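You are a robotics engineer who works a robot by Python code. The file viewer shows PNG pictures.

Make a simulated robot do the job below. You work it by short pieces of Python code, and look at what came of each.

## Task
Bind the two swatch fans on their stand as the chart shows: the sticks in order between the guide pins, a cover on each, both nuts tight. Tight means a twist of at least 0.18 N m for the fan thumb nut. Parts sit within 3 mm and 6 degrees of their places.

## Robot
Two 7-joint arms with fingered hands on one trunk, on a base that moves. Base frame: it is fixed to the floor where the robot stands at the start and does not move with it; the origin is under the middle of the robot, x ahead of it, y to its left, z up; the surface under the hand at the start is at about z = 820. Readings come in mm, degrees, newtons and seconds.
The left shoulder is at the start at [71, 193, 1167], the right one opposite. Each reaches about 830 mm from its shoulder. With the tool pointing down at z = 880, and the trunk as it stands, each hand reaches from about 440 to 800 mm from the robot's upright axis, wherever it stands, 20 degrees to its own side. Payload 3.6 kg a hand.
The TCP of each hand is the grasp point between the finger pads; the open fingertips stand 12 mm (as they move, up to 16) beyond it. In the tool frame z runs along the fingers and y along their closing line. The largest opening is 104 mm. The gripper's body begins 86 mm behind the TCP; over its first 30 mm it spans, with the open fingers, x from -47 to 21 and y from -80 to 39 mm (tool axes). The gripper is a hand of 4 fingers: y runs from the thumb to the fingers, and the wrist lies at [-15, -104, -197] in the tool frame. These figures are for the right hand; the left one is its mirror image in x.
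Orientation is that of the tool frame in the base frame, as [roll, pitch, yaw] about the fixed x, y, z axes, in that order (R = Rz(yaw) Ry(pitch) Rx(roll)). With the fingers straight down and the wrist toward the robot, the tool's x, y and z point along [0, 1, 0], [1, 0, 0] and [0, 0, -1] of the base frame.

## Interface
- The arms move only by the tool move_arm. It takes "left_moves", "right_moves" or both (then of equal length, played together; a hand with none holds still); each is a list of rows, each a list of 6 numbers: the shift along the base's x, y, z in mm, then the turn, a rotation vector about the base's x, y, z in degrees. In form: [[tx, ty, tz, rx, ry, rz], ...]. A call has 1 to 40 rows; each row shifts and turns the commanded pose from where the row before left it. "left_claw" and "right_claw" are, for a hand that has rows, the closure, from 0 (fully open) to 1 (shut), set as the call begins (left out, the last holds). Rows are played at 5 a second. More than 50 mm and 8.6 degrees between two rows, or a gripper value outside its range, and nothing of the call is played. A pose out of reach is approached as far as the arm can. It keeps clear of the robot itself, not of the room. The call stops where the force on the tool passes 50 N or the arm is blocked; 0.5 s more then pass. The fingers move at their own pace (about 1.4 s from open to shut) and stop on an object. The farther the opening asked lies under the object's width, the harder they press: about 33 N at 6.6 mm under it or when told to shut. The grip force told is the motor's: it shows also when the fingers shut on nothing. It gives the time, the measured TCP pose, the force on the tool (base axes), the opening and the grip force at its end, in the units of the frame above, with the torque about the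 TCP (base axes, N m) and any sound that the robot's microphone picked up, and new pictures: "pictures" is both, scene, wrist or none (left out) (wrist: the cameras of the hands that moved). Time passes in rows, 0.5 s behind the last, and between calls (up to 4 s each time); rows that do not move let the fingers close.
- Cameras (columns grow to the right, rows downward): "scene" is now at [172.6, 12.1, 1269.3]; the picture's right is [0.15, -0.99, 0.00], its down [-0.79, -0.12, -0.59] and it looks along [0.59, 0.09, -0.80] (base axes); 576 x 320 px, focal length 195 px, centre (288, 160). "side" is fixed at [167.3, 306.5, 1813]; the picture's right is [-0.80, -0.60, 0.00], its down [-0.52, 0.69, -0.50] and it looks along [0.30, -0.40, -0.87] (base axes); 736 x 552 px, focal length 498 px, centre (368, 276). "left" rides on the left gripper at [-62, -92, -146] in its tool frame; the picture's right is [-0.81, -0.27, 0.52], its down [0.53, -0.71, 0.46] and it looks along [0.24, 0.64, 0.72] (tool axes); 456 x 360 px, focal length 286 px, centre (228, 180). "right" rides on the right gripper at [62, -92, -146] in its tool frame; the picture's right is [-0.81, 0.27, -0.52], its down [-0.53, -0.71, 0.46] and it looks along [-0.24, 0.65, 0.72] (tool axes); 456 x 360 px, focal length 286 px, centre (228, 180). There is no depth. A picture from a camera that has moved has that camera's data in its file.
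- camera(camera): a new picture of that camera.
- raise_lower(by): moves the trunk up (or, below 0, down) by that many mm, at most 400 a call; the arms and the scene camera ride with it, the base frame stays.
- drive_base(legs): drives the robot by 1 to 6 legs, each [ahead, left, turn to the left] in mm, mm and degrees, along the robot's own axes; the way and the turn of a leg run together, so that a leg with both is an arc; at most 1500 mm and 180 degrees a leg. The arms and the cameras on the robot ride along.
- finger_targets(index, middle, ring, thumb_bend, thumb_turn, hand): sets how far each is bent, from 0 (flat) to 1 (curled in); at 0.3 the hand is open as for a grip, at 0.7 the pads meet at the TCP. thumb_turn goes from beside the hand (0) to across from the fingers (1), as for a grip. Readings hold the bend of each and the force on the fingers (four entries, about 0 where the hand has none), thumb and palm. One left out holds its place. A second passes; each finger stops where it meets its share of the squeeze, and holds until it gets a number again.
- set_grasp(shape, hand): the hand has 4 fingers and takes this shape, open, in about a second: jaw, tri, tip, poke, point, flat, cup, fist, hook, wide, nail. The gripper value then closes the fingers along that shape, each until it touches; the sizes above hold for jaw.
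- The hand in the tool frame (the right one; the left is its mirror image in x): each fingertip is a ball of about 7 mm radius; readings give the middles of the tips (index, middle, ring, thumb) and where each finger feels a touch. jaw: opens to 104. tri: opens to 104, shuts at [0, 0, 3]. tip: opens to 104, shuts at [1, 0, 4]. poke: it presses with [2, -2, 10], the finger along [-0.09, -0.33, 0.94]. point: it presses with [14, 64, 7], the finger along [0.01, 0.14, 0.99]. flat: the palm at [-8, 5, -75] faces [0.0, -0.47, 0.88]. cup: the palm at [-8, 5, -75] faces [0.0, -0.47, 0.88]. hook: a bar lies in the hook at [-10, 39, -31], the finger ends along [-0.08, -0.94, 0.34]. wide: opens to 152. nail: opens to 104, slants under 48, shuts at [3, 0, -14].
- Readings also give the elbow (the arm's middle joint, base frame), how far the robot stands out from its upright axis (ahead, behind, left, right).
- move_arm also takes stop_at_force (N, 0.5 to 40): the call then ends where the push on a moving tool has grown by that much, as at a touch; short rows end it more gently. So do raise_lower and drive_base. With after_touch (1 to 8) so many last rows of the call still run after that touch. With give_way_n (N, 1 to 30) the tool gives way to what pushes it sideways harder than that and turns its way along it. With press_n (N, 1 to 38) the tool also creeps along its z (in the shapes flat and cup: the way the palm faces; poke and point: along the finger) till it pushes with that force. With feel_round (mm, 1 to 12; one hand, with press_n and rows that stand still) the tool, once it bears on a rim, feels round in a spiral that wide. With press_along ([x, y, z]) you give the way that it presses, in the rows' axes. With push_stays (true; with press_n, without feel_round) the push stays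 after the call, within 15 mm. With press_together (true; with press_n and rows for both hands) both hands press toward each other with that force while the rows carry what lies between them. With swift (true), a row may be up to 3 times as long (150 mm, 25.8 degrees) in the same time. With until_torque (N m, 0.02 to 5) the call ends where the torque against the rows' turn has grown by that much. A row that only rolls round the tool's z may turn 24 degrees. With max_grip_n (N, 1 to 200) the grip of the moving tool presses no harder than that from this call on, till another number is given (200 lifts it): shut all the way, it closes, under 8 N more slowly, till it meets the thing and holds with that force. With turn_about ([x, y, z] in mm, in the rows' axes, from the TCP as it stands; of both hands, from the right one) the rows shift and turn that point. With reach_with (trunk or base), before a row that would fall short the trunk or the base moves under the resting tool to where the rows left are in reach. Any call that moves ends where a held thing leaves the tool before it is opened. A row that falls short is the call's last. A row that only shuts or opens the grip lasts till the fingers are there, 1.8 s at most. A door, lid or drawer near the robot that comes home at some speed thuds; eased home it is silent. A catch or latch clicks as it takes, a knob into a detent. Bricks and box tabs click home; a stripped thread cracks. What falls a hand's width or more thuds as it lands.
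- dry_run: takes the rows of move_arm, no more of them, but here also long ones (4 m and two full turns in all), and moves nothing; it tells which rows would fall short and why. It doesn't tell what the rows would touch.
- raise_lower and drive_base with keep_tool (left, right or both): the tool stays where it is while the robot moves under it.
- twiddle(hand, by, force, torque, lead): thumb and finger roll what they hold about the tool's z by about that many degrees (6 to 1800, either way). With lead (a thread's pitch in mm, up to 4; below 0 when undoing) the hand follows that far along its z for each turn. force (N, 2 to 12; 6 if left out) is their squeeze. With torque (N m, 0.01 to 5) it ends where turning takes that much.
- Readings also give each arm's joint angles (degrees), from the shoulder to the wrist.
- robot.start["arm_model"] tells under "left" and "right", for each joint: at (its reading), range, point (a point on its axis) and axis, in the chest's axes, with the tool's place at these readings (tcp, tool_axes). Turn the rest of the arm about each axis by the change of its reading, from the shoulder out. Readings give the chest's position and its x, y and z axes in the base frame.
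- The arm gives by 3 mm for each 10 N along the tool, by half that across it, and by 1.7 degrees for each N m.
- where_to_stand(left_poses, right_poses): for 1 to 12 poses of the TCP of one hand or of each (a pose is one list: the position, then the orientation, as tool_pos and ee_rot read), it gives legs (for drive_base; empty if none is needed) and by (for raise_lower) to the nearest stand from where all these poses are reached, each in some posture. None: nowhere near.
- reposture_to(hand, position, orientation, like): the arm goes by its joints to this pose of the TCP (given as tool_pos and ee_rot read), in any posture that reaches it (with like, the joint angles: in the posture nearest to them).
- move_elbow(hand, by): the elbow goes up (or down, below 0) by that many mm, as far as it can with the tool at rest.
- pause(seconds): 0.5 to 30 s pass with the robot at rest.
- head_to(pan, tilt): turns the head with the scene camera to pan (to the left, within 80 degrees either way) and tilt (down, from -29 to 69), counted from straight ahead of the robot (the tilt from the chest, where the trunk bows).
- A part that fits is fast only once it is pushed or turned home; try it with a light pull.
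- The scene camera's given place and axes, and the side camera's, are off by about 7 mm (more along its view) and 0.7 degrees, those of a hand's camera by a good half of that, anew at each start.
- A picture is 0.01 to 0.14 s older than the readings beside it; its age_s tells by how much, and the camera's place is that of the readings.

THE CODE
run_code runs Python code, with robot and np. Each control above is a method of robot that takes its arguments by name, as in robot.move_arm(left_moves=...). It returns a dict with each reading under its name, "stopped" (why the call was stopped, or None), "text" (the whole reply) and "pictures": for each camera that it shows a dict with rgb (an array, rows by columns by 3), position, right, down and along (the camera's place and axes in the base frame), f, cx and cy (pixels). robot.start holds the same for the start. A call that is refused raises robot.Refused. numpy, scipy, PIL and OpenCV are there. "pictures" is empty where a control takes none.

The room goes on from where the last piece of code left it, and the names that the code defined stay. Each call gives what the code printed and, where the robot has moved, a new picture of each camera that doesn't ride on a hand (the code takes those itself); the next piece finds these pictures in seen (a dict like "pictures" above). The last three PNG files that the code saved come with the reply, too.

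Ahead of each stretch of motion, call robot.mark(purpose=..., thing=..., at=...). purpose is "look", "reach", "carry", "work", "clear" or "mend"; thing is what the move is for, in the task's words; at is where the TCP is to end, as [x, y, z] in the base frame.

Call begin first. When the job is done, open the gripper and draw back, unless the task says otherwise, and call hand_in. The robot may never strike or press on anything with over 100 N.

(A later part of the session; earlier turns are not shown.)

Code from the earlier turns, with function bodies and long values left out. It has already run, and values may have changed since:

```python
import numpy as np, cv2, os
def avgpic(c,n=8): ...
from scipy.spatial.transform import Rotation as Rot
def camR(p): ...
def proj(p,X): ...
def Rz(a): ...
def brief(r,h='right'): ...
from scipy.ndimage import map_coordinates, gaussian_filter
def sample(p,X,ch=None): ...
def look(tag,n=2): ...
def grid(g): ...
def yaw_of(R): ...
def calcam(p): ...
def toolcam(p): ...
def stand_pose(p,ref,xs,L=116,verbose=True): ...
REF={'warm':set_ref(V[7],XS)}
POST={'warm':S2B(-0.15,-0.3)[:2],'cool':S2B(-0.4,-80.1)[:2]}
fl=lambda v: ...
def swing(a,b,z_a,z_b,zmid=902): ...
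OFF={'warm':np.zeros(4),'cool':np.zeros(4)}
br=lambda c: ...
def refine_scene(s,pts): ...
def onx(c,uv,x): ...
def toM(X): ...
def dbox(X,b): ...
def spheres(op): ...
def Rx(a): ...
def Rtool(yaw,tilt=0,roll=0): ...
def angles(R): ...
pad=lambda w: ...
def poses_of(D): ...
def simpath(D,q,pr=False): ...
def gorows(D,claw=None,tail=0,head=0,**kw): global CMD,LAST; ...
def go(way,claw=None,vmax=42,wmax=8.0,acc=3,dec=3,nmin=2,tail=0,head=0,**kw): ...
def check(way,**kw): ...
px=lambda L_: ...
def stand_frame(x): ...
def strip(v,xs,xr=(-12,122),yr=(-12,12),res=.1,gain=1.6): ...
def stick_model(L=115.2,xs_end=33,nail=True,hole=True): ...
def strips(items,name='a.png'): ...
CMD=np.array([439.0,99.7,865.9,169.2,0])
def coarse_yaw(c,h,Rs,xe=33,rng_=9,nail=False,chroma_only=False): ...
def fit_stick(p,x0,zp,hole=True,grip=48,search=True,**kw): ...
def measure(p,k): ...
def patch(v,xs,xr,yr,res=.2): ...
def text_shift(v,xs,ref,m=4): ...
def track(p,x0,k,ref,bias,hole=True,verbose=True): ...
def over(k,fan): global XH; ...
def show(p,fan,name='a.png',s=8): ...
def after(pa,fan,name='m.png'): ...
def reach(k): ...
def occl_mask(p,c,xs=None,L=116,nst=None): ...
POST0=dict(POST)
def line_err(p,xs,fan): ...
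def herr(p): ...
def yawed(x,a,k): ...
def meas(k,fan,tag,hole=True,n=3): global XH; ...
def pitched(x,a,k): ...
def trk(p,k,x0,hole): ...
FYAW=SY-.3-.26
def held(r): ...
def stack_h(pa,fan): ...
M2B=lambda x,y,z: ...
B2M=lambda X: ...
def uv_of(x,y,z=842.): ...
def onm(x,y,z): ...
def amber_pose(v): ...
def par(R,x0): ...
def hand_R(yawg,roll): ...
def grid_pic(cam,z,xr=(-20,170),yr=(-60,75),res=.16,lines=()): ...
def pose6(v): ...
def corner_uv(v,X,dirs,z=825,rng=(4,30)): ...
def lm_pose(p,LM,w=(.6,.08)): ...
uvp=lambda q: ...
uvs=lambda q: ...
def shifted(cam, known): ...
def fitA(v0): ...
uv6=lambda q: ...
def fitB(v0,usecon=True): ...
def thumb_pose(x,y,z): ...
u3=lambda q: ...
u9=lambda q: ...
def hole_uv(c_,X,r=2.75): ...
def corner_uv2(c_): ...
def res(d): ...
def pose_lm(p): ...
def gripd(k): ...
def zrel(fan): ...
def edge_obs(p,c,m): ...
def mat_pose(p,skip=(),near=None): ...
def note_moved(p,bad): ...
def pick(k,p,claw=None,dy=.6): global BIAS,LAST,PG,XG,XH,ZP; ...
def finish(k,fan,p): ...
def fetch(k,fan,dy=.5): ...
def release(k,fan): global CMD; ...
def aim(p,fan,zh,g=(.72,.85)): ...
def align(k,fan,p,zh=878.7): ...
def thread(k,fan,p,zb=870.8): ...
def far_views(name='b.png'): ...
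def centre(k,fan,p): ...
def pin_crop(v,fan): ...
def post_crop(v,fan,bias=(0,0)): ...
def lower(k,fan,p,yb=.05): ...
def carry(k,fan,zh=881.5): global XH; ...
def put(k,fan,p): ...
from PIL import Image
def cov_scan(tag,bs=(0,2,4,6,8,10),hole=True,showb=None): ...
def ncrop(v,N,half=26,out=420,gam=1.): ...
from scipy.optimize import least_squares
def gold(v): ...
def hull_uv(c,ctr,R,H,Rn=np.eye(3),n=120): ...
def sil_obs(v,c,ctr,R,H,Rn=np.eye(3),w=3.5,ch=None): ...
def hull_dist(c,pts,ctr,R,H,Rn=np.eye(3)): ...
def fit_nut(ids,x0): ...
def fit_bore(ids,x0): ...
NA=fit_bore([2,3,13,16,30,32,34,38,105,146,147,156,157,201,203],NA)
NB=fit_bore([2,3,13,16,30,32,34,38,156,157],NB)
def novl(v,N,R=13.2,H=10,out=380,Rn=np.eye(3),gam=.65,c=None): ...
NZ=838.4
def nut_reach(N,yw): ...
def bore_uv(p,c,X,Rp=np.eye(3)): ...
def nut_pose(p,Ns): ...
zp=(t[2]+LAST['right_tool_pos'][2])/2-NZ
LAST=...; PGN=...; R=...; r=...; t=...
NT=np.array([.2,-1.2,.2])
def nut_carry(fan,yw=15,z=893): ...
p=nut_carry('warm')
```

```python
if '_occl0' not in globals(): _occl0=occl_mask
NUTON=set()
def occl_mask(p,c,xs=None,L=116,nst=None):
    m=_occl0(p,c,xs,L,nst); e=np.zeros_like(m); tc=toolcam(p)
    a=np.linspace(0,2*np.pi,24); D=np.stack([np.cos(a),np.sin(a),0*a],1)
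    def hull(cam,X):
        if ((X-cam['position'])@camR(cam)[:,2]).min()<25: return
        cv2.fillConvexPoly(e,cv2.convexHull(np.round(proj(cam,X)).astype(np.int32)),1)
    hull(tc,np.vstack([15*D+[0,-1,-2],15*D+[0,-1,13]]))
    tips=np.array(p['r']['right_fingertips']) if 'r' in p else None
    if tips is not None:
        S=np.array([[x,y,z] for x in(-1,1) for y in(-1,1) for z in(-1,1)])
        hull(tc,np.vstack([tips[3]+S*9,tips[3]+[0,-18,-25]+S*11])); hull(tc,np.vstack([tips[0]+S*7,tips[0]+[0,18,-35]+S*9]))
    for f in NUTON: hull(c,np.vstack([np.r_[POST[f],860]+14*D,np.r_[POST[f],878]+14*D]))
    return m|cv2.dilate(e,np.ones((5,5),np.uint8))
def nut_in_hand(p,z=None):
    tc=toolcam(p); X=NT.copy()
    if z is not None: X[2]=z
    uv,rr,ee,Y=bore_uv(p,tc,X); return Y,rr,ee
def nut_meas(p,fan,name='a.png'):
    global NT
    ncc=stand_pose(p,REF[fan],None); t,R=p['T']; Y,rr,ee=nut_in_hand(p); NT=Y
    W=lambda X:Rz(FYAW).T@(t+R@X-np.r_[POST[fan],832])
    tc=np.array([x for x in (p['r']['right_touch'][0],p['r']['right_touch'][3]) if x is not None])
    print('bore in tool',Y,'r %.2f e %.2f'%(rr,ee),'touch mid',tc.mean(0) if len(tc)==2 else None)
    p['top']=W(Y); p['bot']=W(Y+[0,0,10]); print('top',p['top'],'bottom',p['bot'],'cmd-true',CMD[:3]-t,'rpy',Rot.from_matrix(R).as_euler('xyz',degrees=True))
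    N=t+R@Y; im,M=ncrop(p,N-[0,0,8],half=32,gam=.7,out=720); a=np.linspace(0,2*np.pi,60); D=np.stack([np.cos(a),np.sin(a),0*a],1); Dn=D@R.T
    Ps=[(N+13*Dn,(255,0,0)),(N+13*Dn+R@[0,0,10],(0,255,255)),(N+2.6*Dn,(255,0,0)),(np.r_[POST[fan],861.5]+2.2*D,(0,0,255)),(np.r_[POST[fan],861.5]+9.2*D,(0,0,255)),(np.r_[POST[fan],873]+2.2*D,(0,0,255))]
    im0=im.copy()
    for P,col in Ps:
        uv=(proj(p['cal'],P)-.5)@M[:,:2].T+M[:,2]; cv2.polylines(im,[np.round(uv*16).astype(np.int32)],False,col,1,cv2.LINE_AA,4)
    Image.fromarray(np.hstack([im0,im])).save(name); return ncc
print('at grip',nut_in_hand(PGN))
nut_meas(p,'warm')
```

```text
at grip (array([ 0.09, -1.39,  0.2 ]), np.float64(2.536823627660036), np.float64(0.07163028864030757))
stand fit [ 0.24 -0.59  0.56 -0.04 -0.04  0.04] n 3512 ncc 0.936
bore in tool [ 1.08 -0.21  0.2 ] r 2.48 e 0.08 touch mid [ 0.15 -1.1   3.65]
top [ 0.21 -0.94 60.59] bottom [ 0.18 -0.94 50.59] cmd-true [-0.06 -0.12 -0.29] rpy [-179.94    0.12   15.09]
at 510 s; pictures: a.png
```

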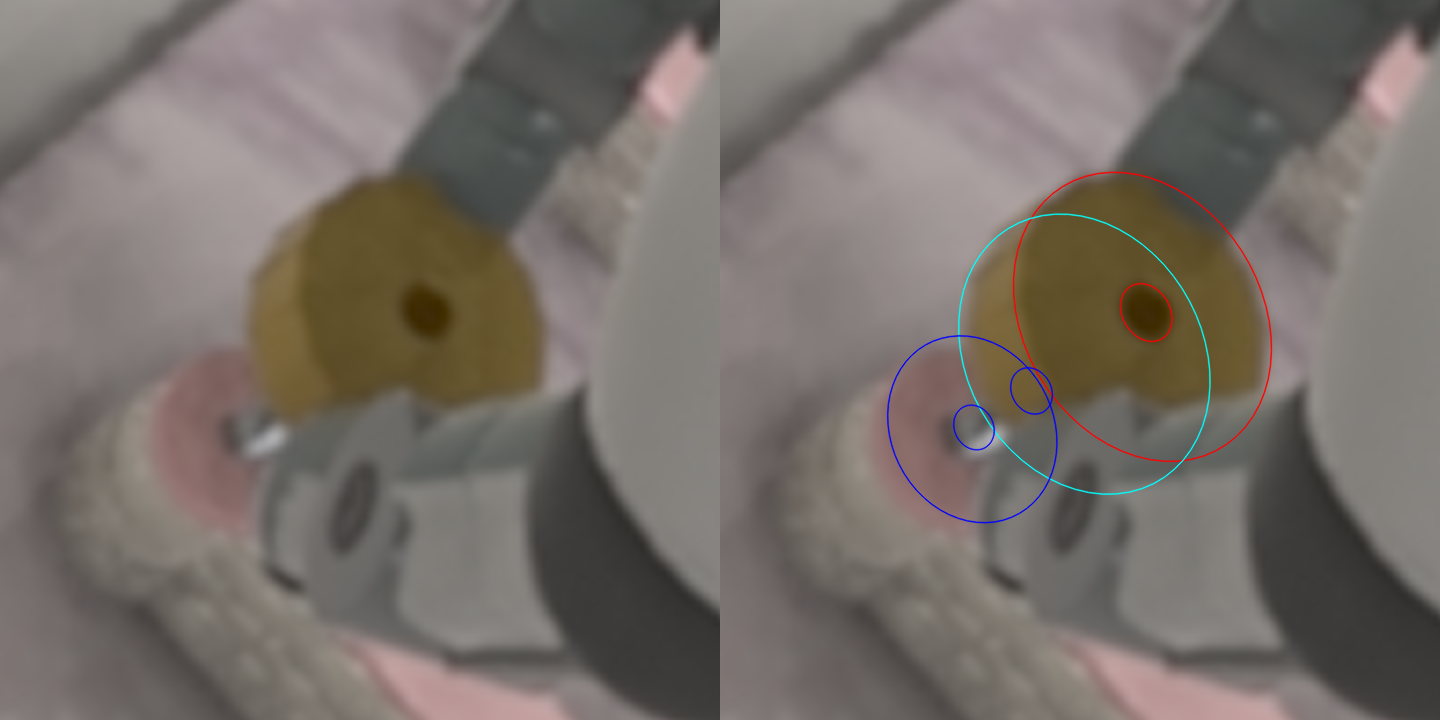

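```python
def nut_step(p,fan,dz,g=(.72,.8),**kw):
    e=-p['bot'][:2]; e=np.array([np.sign(e[i])*max(abs(e[i])*g[i],abs(e[i])-.6) for i in (0,1)]); d=Rz(FYAW)@np.r_[e,dz]; print('step',d)
    r=go([CMD+np.r_[d,0,0]],vmax=2.5,wmax=2,acc=2,dec=2,tail=2,**kw); brief(r); print(r['right_touch'],r.get('right_mean force'))
    p=look('nut',6); calcam(p); nut_meas(p,fan); return p
p=nut_step(p,'warm',-3.5)
```

```text
step [-0.06  0.76 -3.5 ]
t 511.6 stop None pos [810.2, -188.1, 888.9] rot [-180.0, 0.2, 15.1] F [-0.5, -0.4, -0.5] w 19.6 g 8.1
  q [119.4, 54.2, -115.7, 46.8, 72.9, -86.5, 113.9] elb [519.8, -215.1, 1163.6] tips [[1.5, 16.7, 4.0], [-8.4, -2.9, -58.2], [-26.4, -4.1, -66.9], [1.2, -18.2, 2.5]] ff [7.4, 0.0, 0.1, 0.0, 7.4, 0.0]
[[0.2, 10.6, 3.9], None, None, [0.7, -13.3, 2.7]] [0.01, 0.16, 0.1]
stand fit [-0.16  0.04  0.18 -0.03 -0.04  0.06] n 3380 ncc 0.938
bore in tool [ 1.07 -0.22  0.2 ] r 2.49 e 0.08 touch mid [ 0.45 -1.35  3.3 ]
top [ 1.22 -1.04 57.01] bottom [ 1.21 -1.05 47.01] cmd-true [-1.13  0.85 -0.21] rpy [180.     0.04  15.14]
at 512 s; pictures: scene, side, a.png
```

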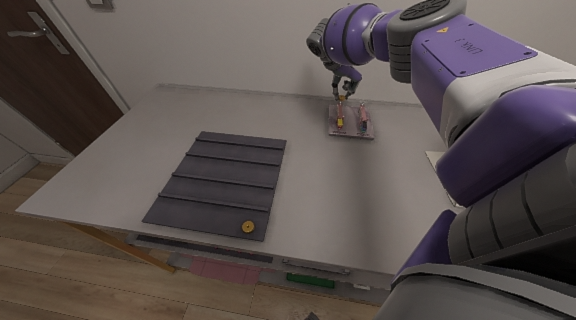

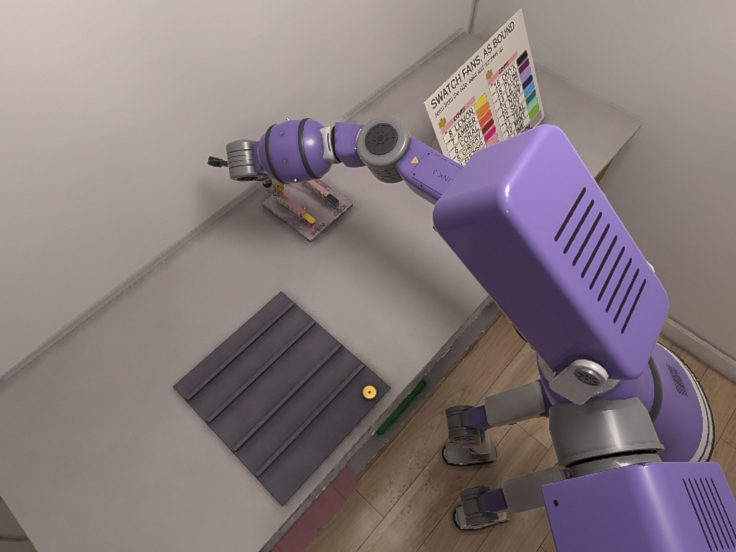

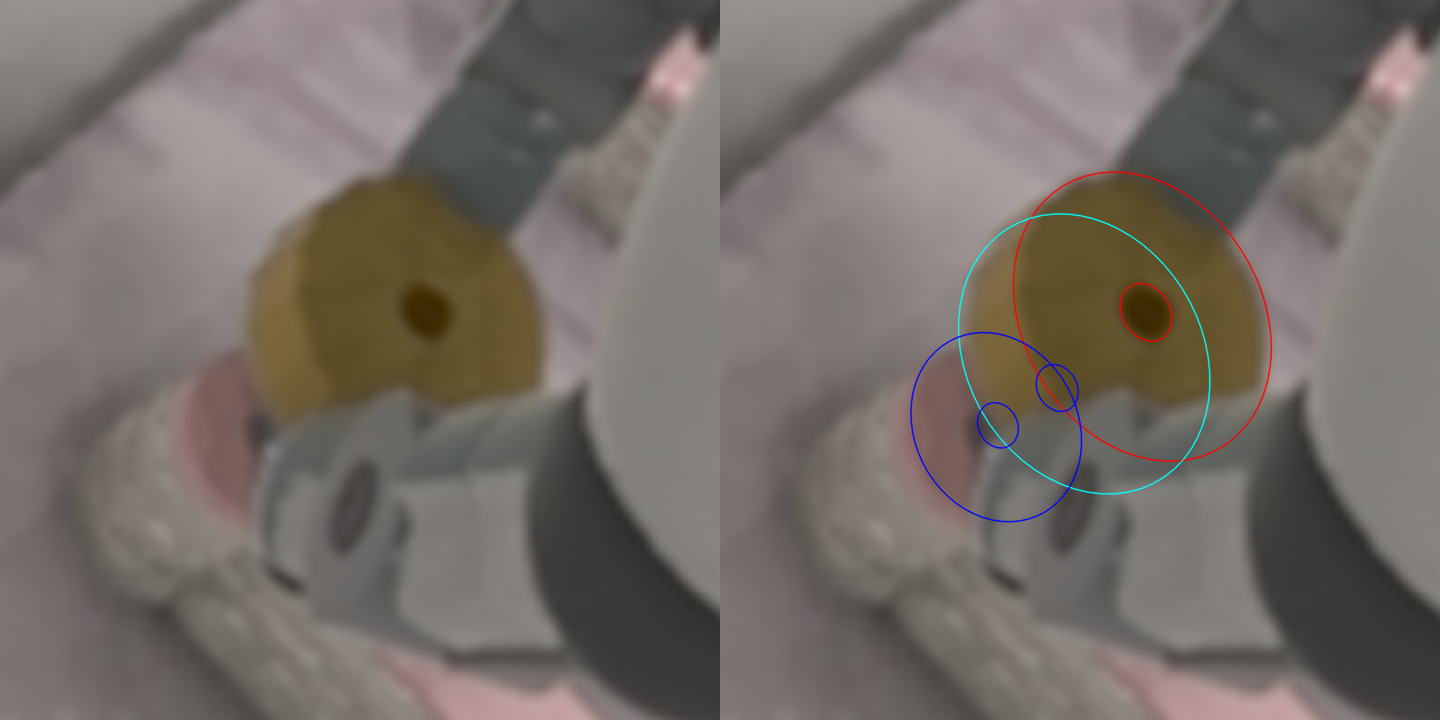

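```python
p=nut_step(p,'warm',-1.8,g=(.8,.85))
```

```text
step [-0.88  0.98 -1.8 ]
t 512.5 stop None pos [807.5, -186.0, 887.8] rot [179.9, 0.0, 15.2] F [0.9, -0.3, -0.4] w 19.6 g 7.9
  q [119.4, 54.4, -115.7, 47.8, 72.8, -86.6, 114.6] elb [517.4, -216.8, 1162.3] tips [[1.5, 16.7, 4.0], [-8.4, -2.9, -58.2], [-26.4, -4.1, -66.9], [1.2, -18.2, 2.5]] ff [7.5, 0.1, 0.1, 0.0, 7.5, 0.1]
[[-0.4, 12.6, 4.7], None, None, [0.7, -13.0, 3.2]] [0.13, 0.1, -0.18]
stand fit [ 0.95 -0.23 -0.08  0.03 -0.05  0.01] n 3573 ncc 0.939
bore in tool [ 0.76 -0.18  0.2 ] r 2.48 e 0.08 touch mid [ 0.15 -0.2   3.95]
top [-1.41 -0.04 55.09] bottom [-1.41 -0.05 45.09] cmd-true [ 0.22  0.45 -0.09] rpy [179.96  -0.01  15.19]
at 513 s; pictures: scene, side, a.png
```

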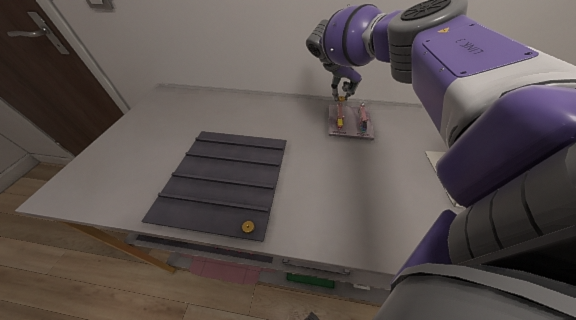

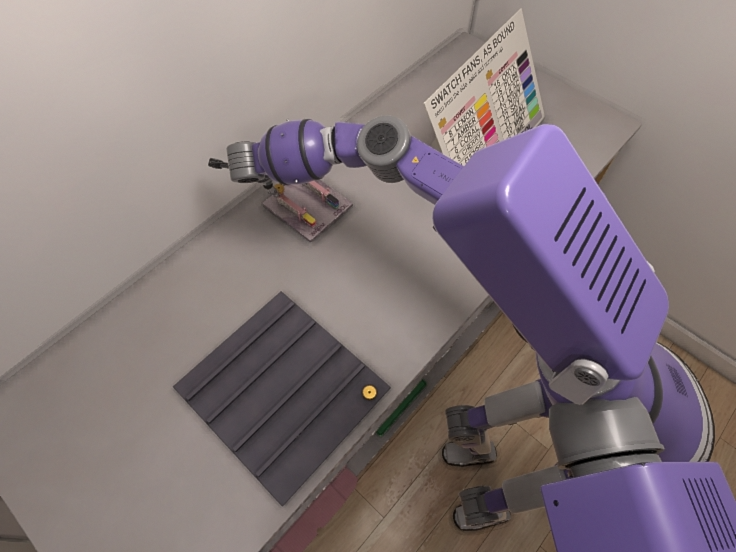

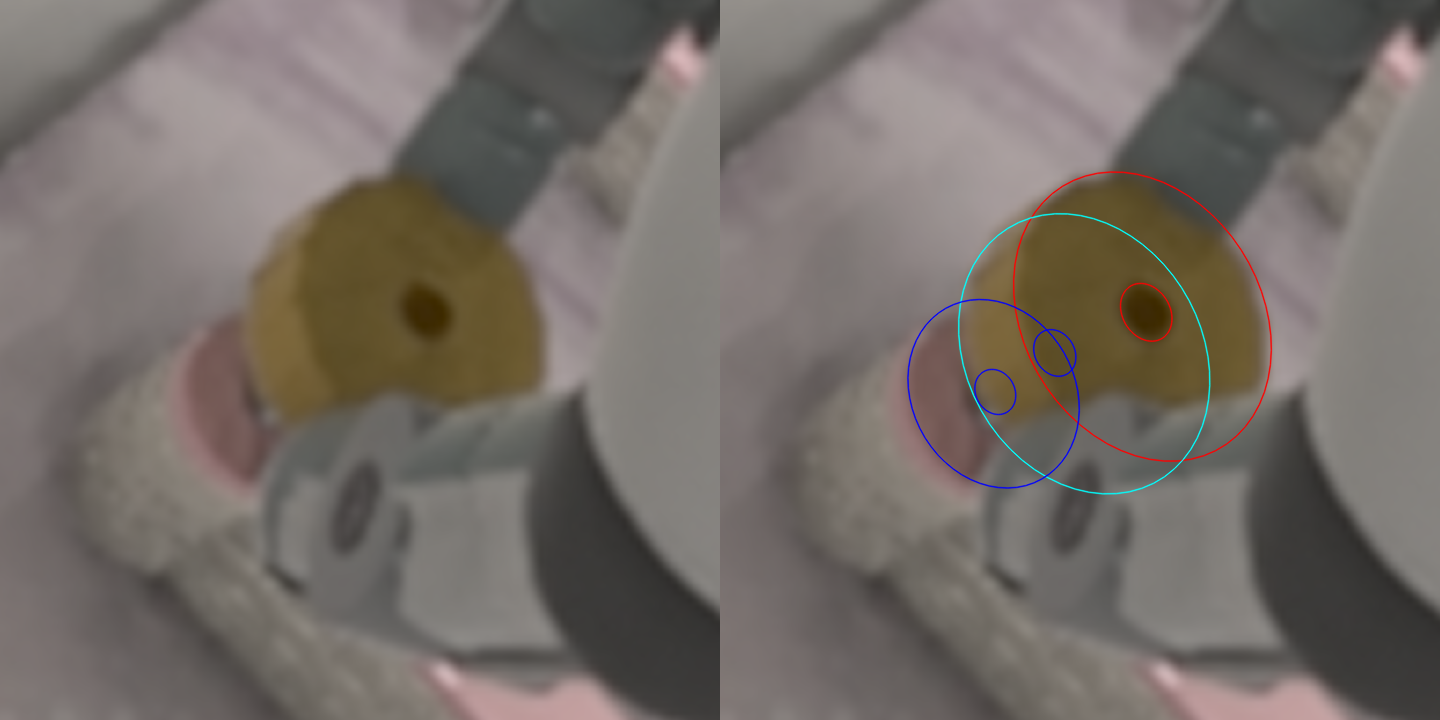

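```python
def nut_move(fan,d,vmax=1.5,**kw):
    d=Rz(FYAW)@np.array(d,float)
    r=go([CMD+np.r_[d,0,0]],vmax=vmax,wmax=2,acc=2,dec=2,tail=2,**kw); brief(r); print(r['right_touch'],r.get('right_mean force'),r['right_wrist_torque'],[l for l in r['text'].split('\n') if 'sound' in l or 'hear' in l])
    p=look('nut',6); calcam(p); nut_meas(p,fan); return p
p=nut_move('warm',[.3,.2,-2.6],stop_at_force=2)
```

```text
t 513.7 stop None pos [810.8, -186.5, 885.0] rot [-180.0, 0.1, 15.2] F [0.1, 0.5, -0.3] w 19.6 g 7.6
  q [119.0, 54.1, -115.6, 47.0, 72.9, -86.3, 114.4] elb [519.4, -216.3, 1163.6] tips [[1.5, 16.7, 4.0], [-8.4, -2.9, -58.2], [-26.4, -4.1, -66.9], [1.2, -18.2, 2.5]] ff [7.5, 0.1, 0.0, 0.0, 7.5, 0.0]
[[-0.2, 12.5, 4.0], None, None, [1.0, -13.1, 3.3]] [-0.2, 0.04, -0.09] [0.01, -0.01, -0.02] []
stand fit [-1.15 -0.16  0.   -0.01 -0.01 -0.01] n 3333 ncc 0.935
bore in tool [ 0.79 -0.17  0.2 ] r 2.49 e 0.09 touch mid [ 0.4  -0.3   3.65]
top [-0.14 -0.42 53.37] bottom [-0.14 -0.42 43.37] cmd-true [-0.65  1.13 -0.97] rpy [179.99   0.01  15.15]
at 514 s; pictures: scene, side, a.png
```

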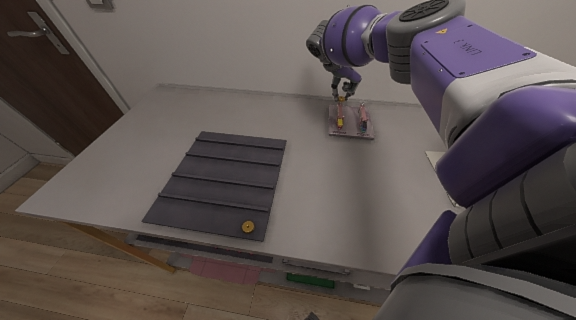

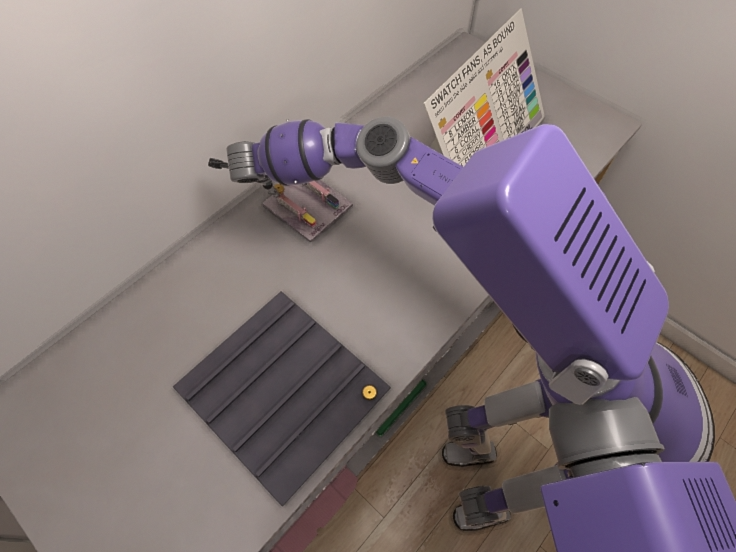

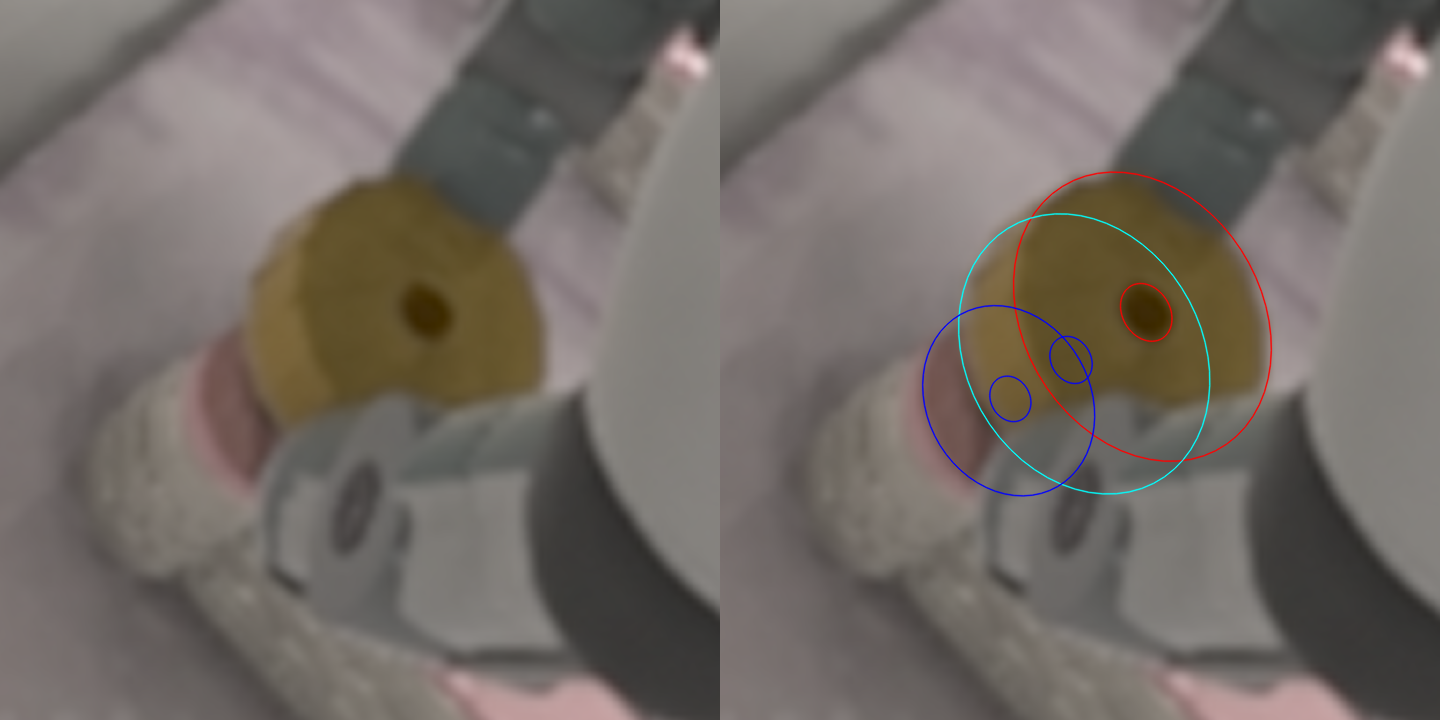

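```python
def nut_down(fan,dxy,dz,F=2.5):
    d=Rz(FYAW)@np.r_[dxy,0]; a=CMD+np.r_[d[:2],-1,0,0]; n=int(np.ceil((dz-1)/1.2))
    D=np.array([pad(CMD)]+[pad(a-[0,0,z,0,0]) for z in np.linspace(0,dz-1,n+1)])
    r=gorows(D,tail=2,stop_at_force=F); brief(r); print(r['right_touch'],r.get('right_mean force'),r['right_wrist_torque'],[l for l in r['text'].split('\n') if 'sound' in l or 'hear' in l],CMD)
    p=look('nut',6); calcam(p); nut_meas(p,fan); return p
p=nut_down('warm',[-.05,.3],14)
```

```text
STOPPED stopped in row 12 (right hand): the force on the tool changed by as much as was asked; the commanded pose now lies on the row's line, as far along as the tool got
t 516.7 stop stopped in row 12 (right hand): the force on the tool changed by as much as was asked; the commanded pose now lies on the row's line, as far along as the tool got pos [808.9, -186.3, 873.8] rot [-180.0, 0.0, 15.2] F [0.8, -1.1, 1.7] w 19.5 g 7.8
  q [117.2, 53.6, -115.1, 46.1, 72.9, -85.2, 114.7] elb [521.7, -216.4, 1154.0] tips [[1.5, 16.7, 4.0], [-8.4, -2.9, -58.2], [-26.4, -4.1, -66.9], [-0.6, -18.4, 2.9]] ff [7.9, 0.0, 0.0, 0.1, 7.6, 0.0]
[[0.2, 12.1, 4.1], None, None, [1.1, -14.2, 3.4]] None [-0.02, -0.01, -0.03] [] [ 809.02 -185.88  873.79   15.      0.  ]
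stand fit [ 0.6  -0.83  0.39 -0.   -0.02  0.06] n 3315 ncc 0.933
bore in tool [ 0.71 -0.41  0.2 ] r 3.10 e 0.16 touch mid [ 0.65 -1.05  3.75]
top [-0.7  -0.58 41.98] bottom [-0.7  -0.58 31.98] cmd-true [-0.24  1.74 -0.39] rpy [180.    -0.03  15.2 ]
at 517 s; pictures: scene, side, a.png
```

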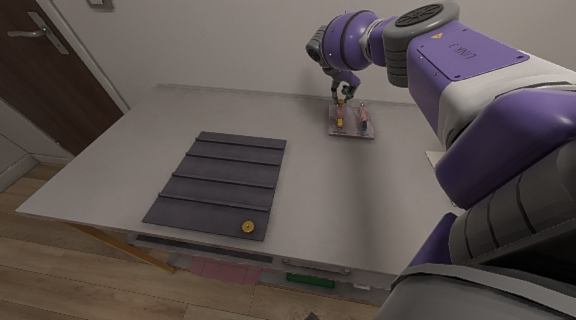

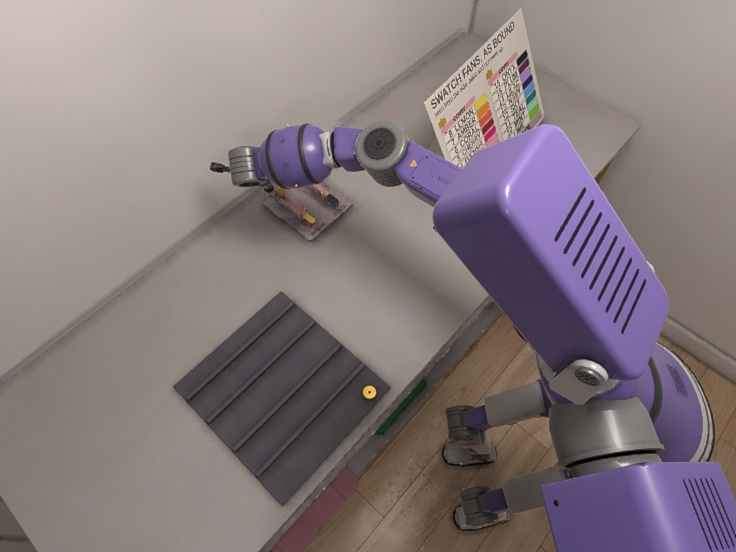

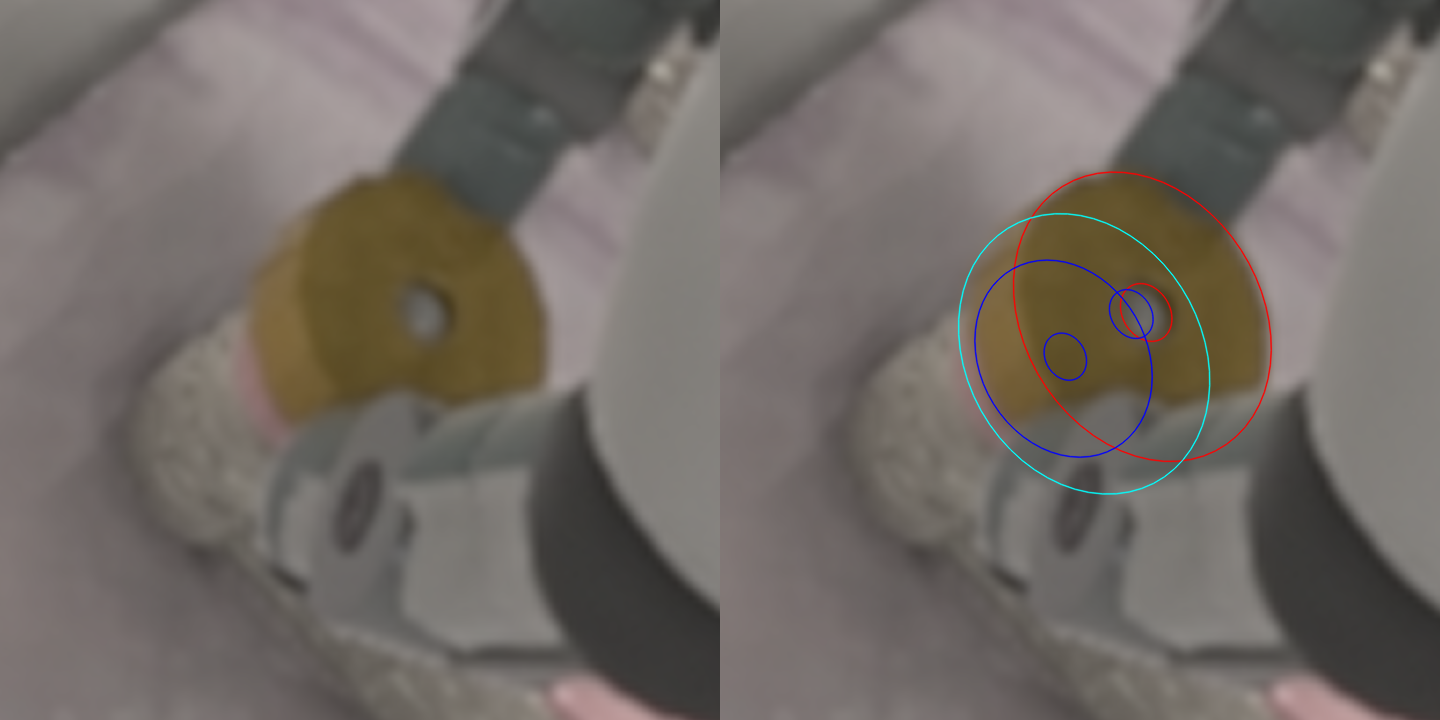

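```python
print(LAST["right joints allow a turn about the tool's z of"], LAST['right_bend'])
print(robot.dry_run(right_moves=[[0,0,0,0,0,-5]]*10)['text'].split('\n')[0])
o=simpath([pad(CMD+[0,0,0,-a,0]) for a in range(0,55,5)],LAST['right_joint angles'])
for x in o: print(np.round(x[0]),x[2])
PB=look('before_tw',8); calcam(PB); stand_pose(PB,REF['warm'],None); SD0=avgpic('side',8)
```

```text
[10.0, -100.0] [0.62, 1.0, 1.0, 0.62, 1.0]
right hand would fall short: row 4, 5, 6, 7, 8, 9, 10 (row 4: the arm is stretched; short by 1.0 mm and 4.0 degrees; no clear posture reaches the last pose from here; it does with the base 100.0 mm ahead and 0.0 to the left and the trunk moved by -150.0; it does with the tool turned by [5.0, -30.0, 0.0] degrees about the base axes; with reach_with the robot looks for a place from which the rows are in reach)
[ 118.   54. -115.   47.   73.  -86.  115.] True
[ 117.   51. -114.   41.   75.  -88.  116.] True
[ 115.   48. -114.   34.   77.  -89.  117.] True
[ 112.   43. -113.   23.   79.  -91.  115.] True
[ 112.   41. -116.   19.   84.  -92.  117.] False
[ 116.   43. -125.   25.   93.  -93.  124.] False
[ 117.   42. -135.   25.  104.  -92.  127.] False
[ 119.   41. -144.   25.  114.  -92.  130.] False
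[ 119.   41. -144.   25.  118.  -94.  134.] False
[ 119.   41. -144.   25.  120.  -95.  138.] False
[ 119.   41. -144.   25.  123.  -97.  141.] False
stand fit [ 0.59 -0.76  0.5  -0.01 -0.04  0.06] n 3315 ncc 0.933
side noise 0.7025308
at 517 s; pictures: scene, side
```

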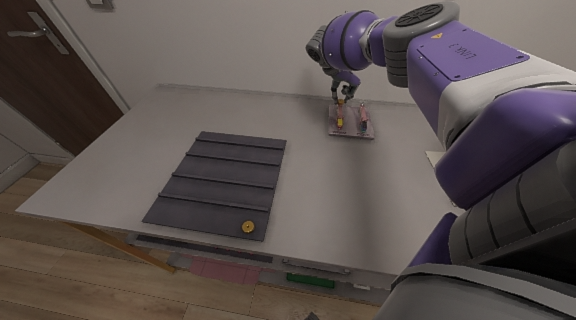

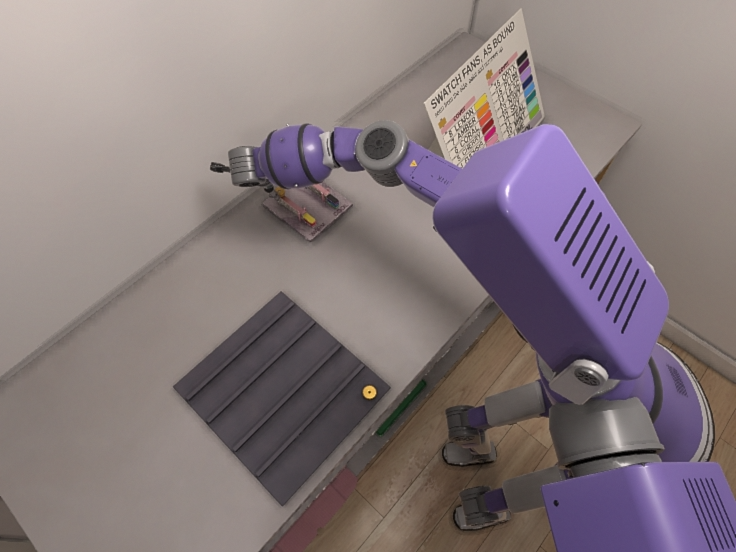

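```python
robot.mark(purpose='work',thing='fan thumb nut',at=fl([CMD[0],CMD[1],CMD[2]-2.5]))
r=robot.twiddle(hand='right',by=180,force=7,torque=.24,lead=1.0); LAST=r
print('\n'.join(l for l in r['text'].split('\n') if not l.startswith('left')))
p=look('tw1',8); calcam(p); NT=np.array([.7,-.4,.2]); nut_meas(p,'warm')
```

```text
t: 527.5
right_tool_pos: [809.3, -186.8, 873.1]
right_ee_rot: [-180.0, 0.1, 15.2]
right_ft_force: [0.1, 0.1, 0.5]
right_wrist_torque: [-0.01, -0.01, 0.0]
right_width: 28.3
right_grasp_force: 0.1
right_shape: tip
right_bend: [0.6, 0.96, 0.98, 0.61, 1.0]
right_finger forces: [0.0, 0.1, 0.0, 0.0, 0.0, 0.0]
right_fingertips: [[6.5, 20.1, 3.7], [-8.5, -2.6, -50.8], [-26.5, -4.1, -60.2], [-3.7, -21.2, 3.0]]
right_joint angles: [117.2, 53.6, -115.1, 46.1, 72.9, -85.1, 114.7]
right_elbow: [521.7, -216.4, 1154.0]
trunk travel left (down, up): [-403.0, 133.0]
robot x, y, heading: [25.9, -85.1, 42.7]
stands out: [632.0, 260.0, 548.0, 653.0]
chest position: [65.3, -54.1, 1178.7]
chest axes: [[0.6476, 0.6001, -0.4696], [-0.6797, 0.7335, 0.0], [0.3445, 0.3192, 0.8829]]
head pan, tilt: [-39.9, 50.0]
fingers rolled: 181.0
strokes: 5
stand fit [-0.13 -0.63  0.2   0.   -0.02 -0.01] n 2837 ncc 0.927
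Traceback (most recent call last):
  File "code204", line 4, in <module>
    p=look('tw1',8); calcam(p); NT=np.array([.7,-.4,.2]); nut_meas(p,'warm')
                                                          ~~~~~~~~^^^^^^^^^^
  File "code198", line 24, in nut_meas
    tc=np.array([x for x in (p['r']['right_touch'][0],p['r']['right_touch'][3]) if x is not None])
                             ~~~~~~^^^^^^^^^^^^^^^
KeyError: 'right_touch'
at 527 s; pictures: scene, side
```

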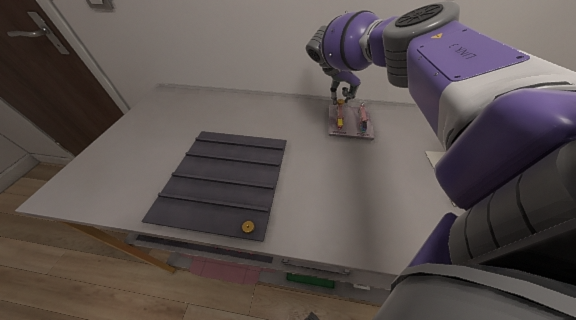

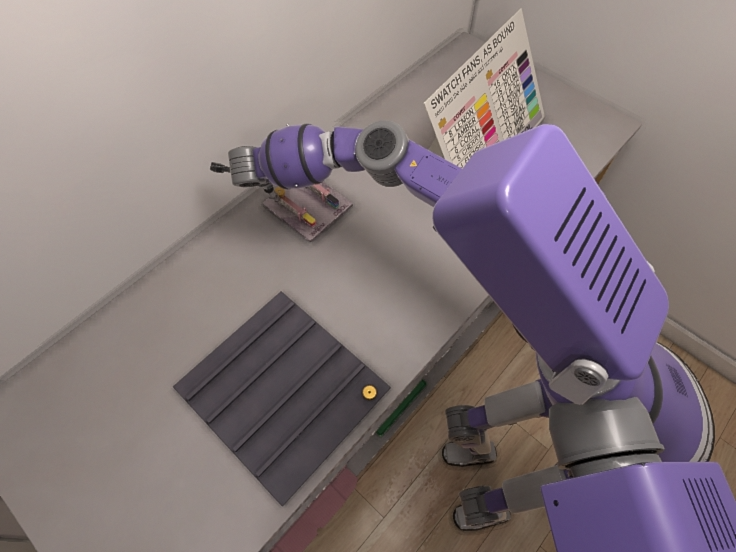

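```python
def nut_view(p,fan,h=42,half=24,out=700,gam=.7):
    N=np.r_[POST[fan],832+40.]; im,M=ncrop(p,N,half=half,gam=gam,out=out); a=np.linspace(0,2*np.pi,60); D=np.stack([np.cos(a),np.sin(a),0*a],1); N=np.r_[POST[fan],832+h]
    im0=im.copy()
    for P,col in [(N+12.5*D,(255,0,0)),(N+12.5*D-[0,0,10],(0,255,255)),(N+2.6*D,(255,0,0)),(np.r_[POST[fan],861.3]+9.2*D,(0,0,255))]:
        uv=(proj(p['cal'],P)-.5)@M[:,:2].T+M[:,2]; cv2.polylines(im,[np.round(uv*16).astype(np.int32)],False,col,1,cv2.LINE_AA,4)
    return im0,im
a0,a1=nut_view(PB,'warm',out=520); b0,b1=nut_view(p,'warm',out=520)
Image.fromarray(np.vstack([np.hstack([a0,a1]),np.hstack([b0,b1])])).save('a.png'); P1=p
```

```text
at 527 s; pictures: a.png
```

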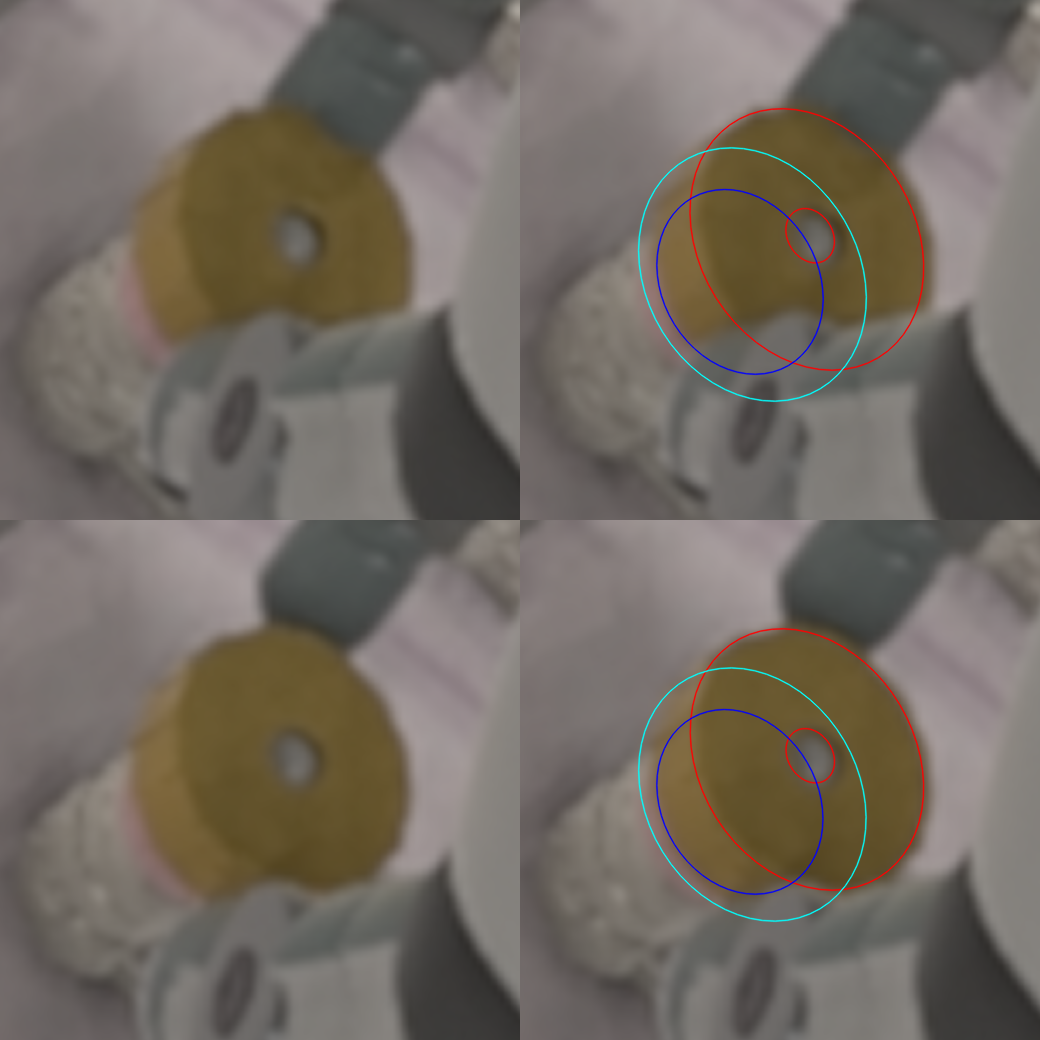

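```python
def nut_h(p,fan,h0=42.):
    c=dict(p['cal']); c['f32']=p['f32']; c.pop('g',None); c.pop('g2',None); N=np.r_[POST[fan],832+h0]
    v=N-c['position']; az=np.degrees(np.arctan2(v[1],v[0]))
    out=[]
    for angs in (np.r_[np.arange(-85,-25,4)],np.r_[np.arange(48,80,4)]):
        D=np.stack([np.cos(np.radians(angs+az)),np.sin(np.radians(angs+az)),0*angs],1); t=np.arange(-3,3.01,.05); S=sample(c,N+D[:,None]*(12.5+t)[None,:,None],2)
        G=np.gradient(gaussian_filter(S,(0,5)),axis=1); W=np.clip(G-.5*G.max(1,keepdims=True),0,None); out.append((D,(W*t).sum(1)/W.sum(1)))
    D=np.vstack([o[0] for o in out]); e=np.concatenate([o[1] for o in out])
    s=least_squares(lambda x:D[:,:2]@x-e,[0,0],loss='soft_l1',f_scale=.1); u=v[:2]/np.linalg.norm(v[:2]); tn=np.linalg.norm(v[:2])/-v[2]
    print('nut top h %.2f side %.2f rms %.2f'%(h0+(s.x@u)/tn,s.x@[-u[1],u[0]],np.std(s.fun))); return h0+(s.x@u)/tn
nut_h(PB,'warm'); nut_h(P1,'warm')
def tw(fan,by,force,torque,lead=1.0,h=41):
    global LAST,CMD
    r=robot.twiddle(hand='right',by=by,force=force,torque=torque,lead=lead); LAST=r
    print('\n'.join(l for l in r['text'].split('\n') if not l.startswith(('left','trunk','robot x','stands','chest','head','right_el','right_sh','right_gr'))))
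    p=look('tw',8); calcam(p); stand_pose(p,REF[fan],None); print('tool',p['T'][0],yaw_of(p['T'][1])); hh=nut_h(p,fan,h)
    Image.fromarray(np.hstack(nut_view(p,fan,hh,out=600))).save('a.png'); return p
p=tw('warm',1080,7,.12)
```

```text
nut top h 43.91 side 0.07 rms 1.03
nut top h 43.08 side -0.38 rms 0.55
t: 601.2
right_tool_pos: [808.5, -186.9, 872.3]
right_ee_rot: [-179.9, 0.4, 25.4]
right_ft_force: [0.0, -0.2, 0.0]
right_mean force: [-1.0, -0.67, -0.04]
right_wrist_torque: [0.01, 0.01, -0.01]
right_width: 35.1
right_bend: [0.57, 0.93, 0.95, 0.56, 1.0]
right_finger forces: [0.0, 0.0, 0.0, 0.0, 0.0, 0.0]
right_fingertips: [[-0.3, 24.0, 3.6], [-9.5, -5.0, -46.8], [-25.0, -7.6, -56.3], [-0.4, -23.6, 1.5]]
right_joint angles: [103.9, 60.1, -86.2, 55.4, 53.3, -88.8, 106.4]
fingers rolled: 919.0
strokes: 23
stand fit [-1.27 -1.7   0.09 -0.    0.03  0.1 ] n 2377 ncc 0.922
tool [ 808.43 -188.54  872.81] 25.546859428347737
nut top h 41.21 side -0.36 rms 0.11
at 601 s; pictures: scene, side, a.png
```

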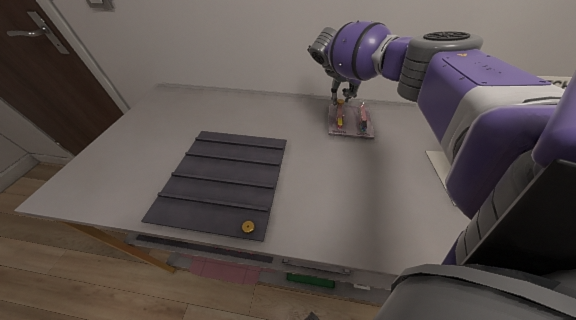

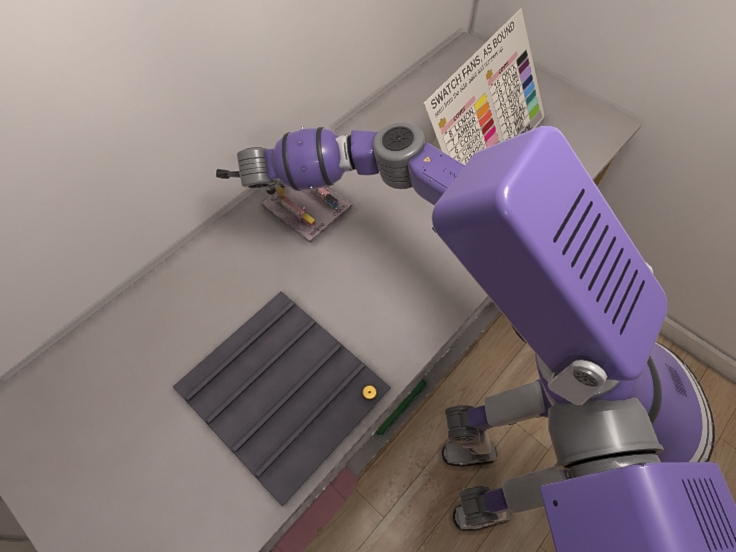

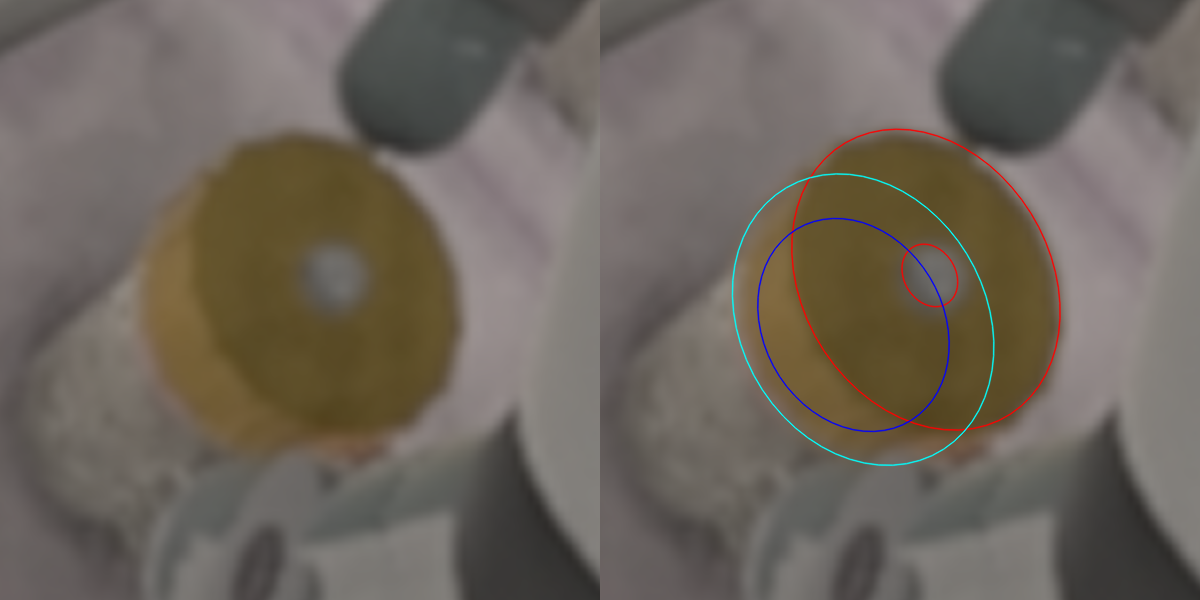

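```python
print(LAST['stopped']); print(LAST['text']); P2=p
sd=avgpic('side',8); sc=avgpic('scene',6); far_views()
f=lambda s:cv2.resize(np.clip((s['f32'] if 'f32' in s else s['rgb'])[160:250,255:365]*1.3,0,255).astype(np.uint8),None,fx=6,fy=6,interpolation=cv2.INTER_CUBIC)
Image.fromarray(np.hstack([f(SD0),f(sd)])).save('a.png')
Image.fromarray(cv2.resize(np.clip(p['f32']*1.3,0,255).astype(np.uint8),None,fx=2.2,fy=2.2,interpolation=cv2.INTER_CUBIC)).save('m.png')
```

```text
None
t: 601.2
left_tool_pos: [164.3, 466.6, 1017.0]
left_ee_rot: [-179.9, 0.0, 132.7]
left_ft_force: [-0.4, 0.3, -0.4]
left_mean force: [-0.05, -0.1, -0.05]
left_wrist_torque: [0.01, -0.03, 0.0]
left_width: 103.4
left_grasp_force: 0.0
left_shape: jaw
left_bend: [0.3, 0.3, 0.3, 0.3, 0.97]
left_finger forces: [0.0, 0.1, 0.0, 0.0, 0.1, 0.1]
left_fingertips: [[-6.2, 58.3, 2.6], [11.0, 58.2, 4.3], [28.7, 59.8, 0.8], [0.1, -59.6, 2.6]]
left_joint angles: [61.0, 63.8, -10.8, 123.4, 60.0, -92.5, 34.3]
left_elbow: [-169.3, 372.8, 1065.4]
right_tool_pos: [808.5, -186.9, 872.3]
right_ee_rot: [-179.9, 0.4, 25.4]
right_ft_force: [0.0, -0.2, 0.0]
right_mean force: [-1.0, -0.67, -0.04]
right_wrist_torque: [0.01, 0.01, -0.01]
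right_width: 35.1
right_grasp_force: 0.2
right_shape: tip
right_bend: [0.57, 0.93, 0.95, 0.56, 1.0]
right_finger forces: [0.0, 0.0, 0.0, 0.0, 0.0, 0.0]
right_fingertips: [[-0.3, 24.0, 3.6], [-9.5, -5.0, -46.8], [-25.0, -7.6, -56.3], [-0.4, -23.6, 1.5]]
right_joint angles: [103.9, 60.1, -86.2, 55.4, 53.3, -88.8, 106.4]
right_elbow: [513.5, -251.0, 1124.8]
trunk travel left (down, up): [-403.0, 133.0]
robot x, y, heading: [25.9, -85.1, 42.7]
stands out: [619.0, 260.0, 548.0, 654.0]
chest position: [64.9, -51.1, 1176.7]
chest axes: [[0.6467, 0.5993, -0.4718], [-0.6797, 0.7335, 0.0], [0.3461, 0.3207, 0.8817]]
head pan, tilt: [-39.9, 50.0]
fingers rolled: 919.0
strokes: 23
side noise 0.7025637
scene noise 0.66357255
at 601 s; pictures: b.png, a.png, m.png
```

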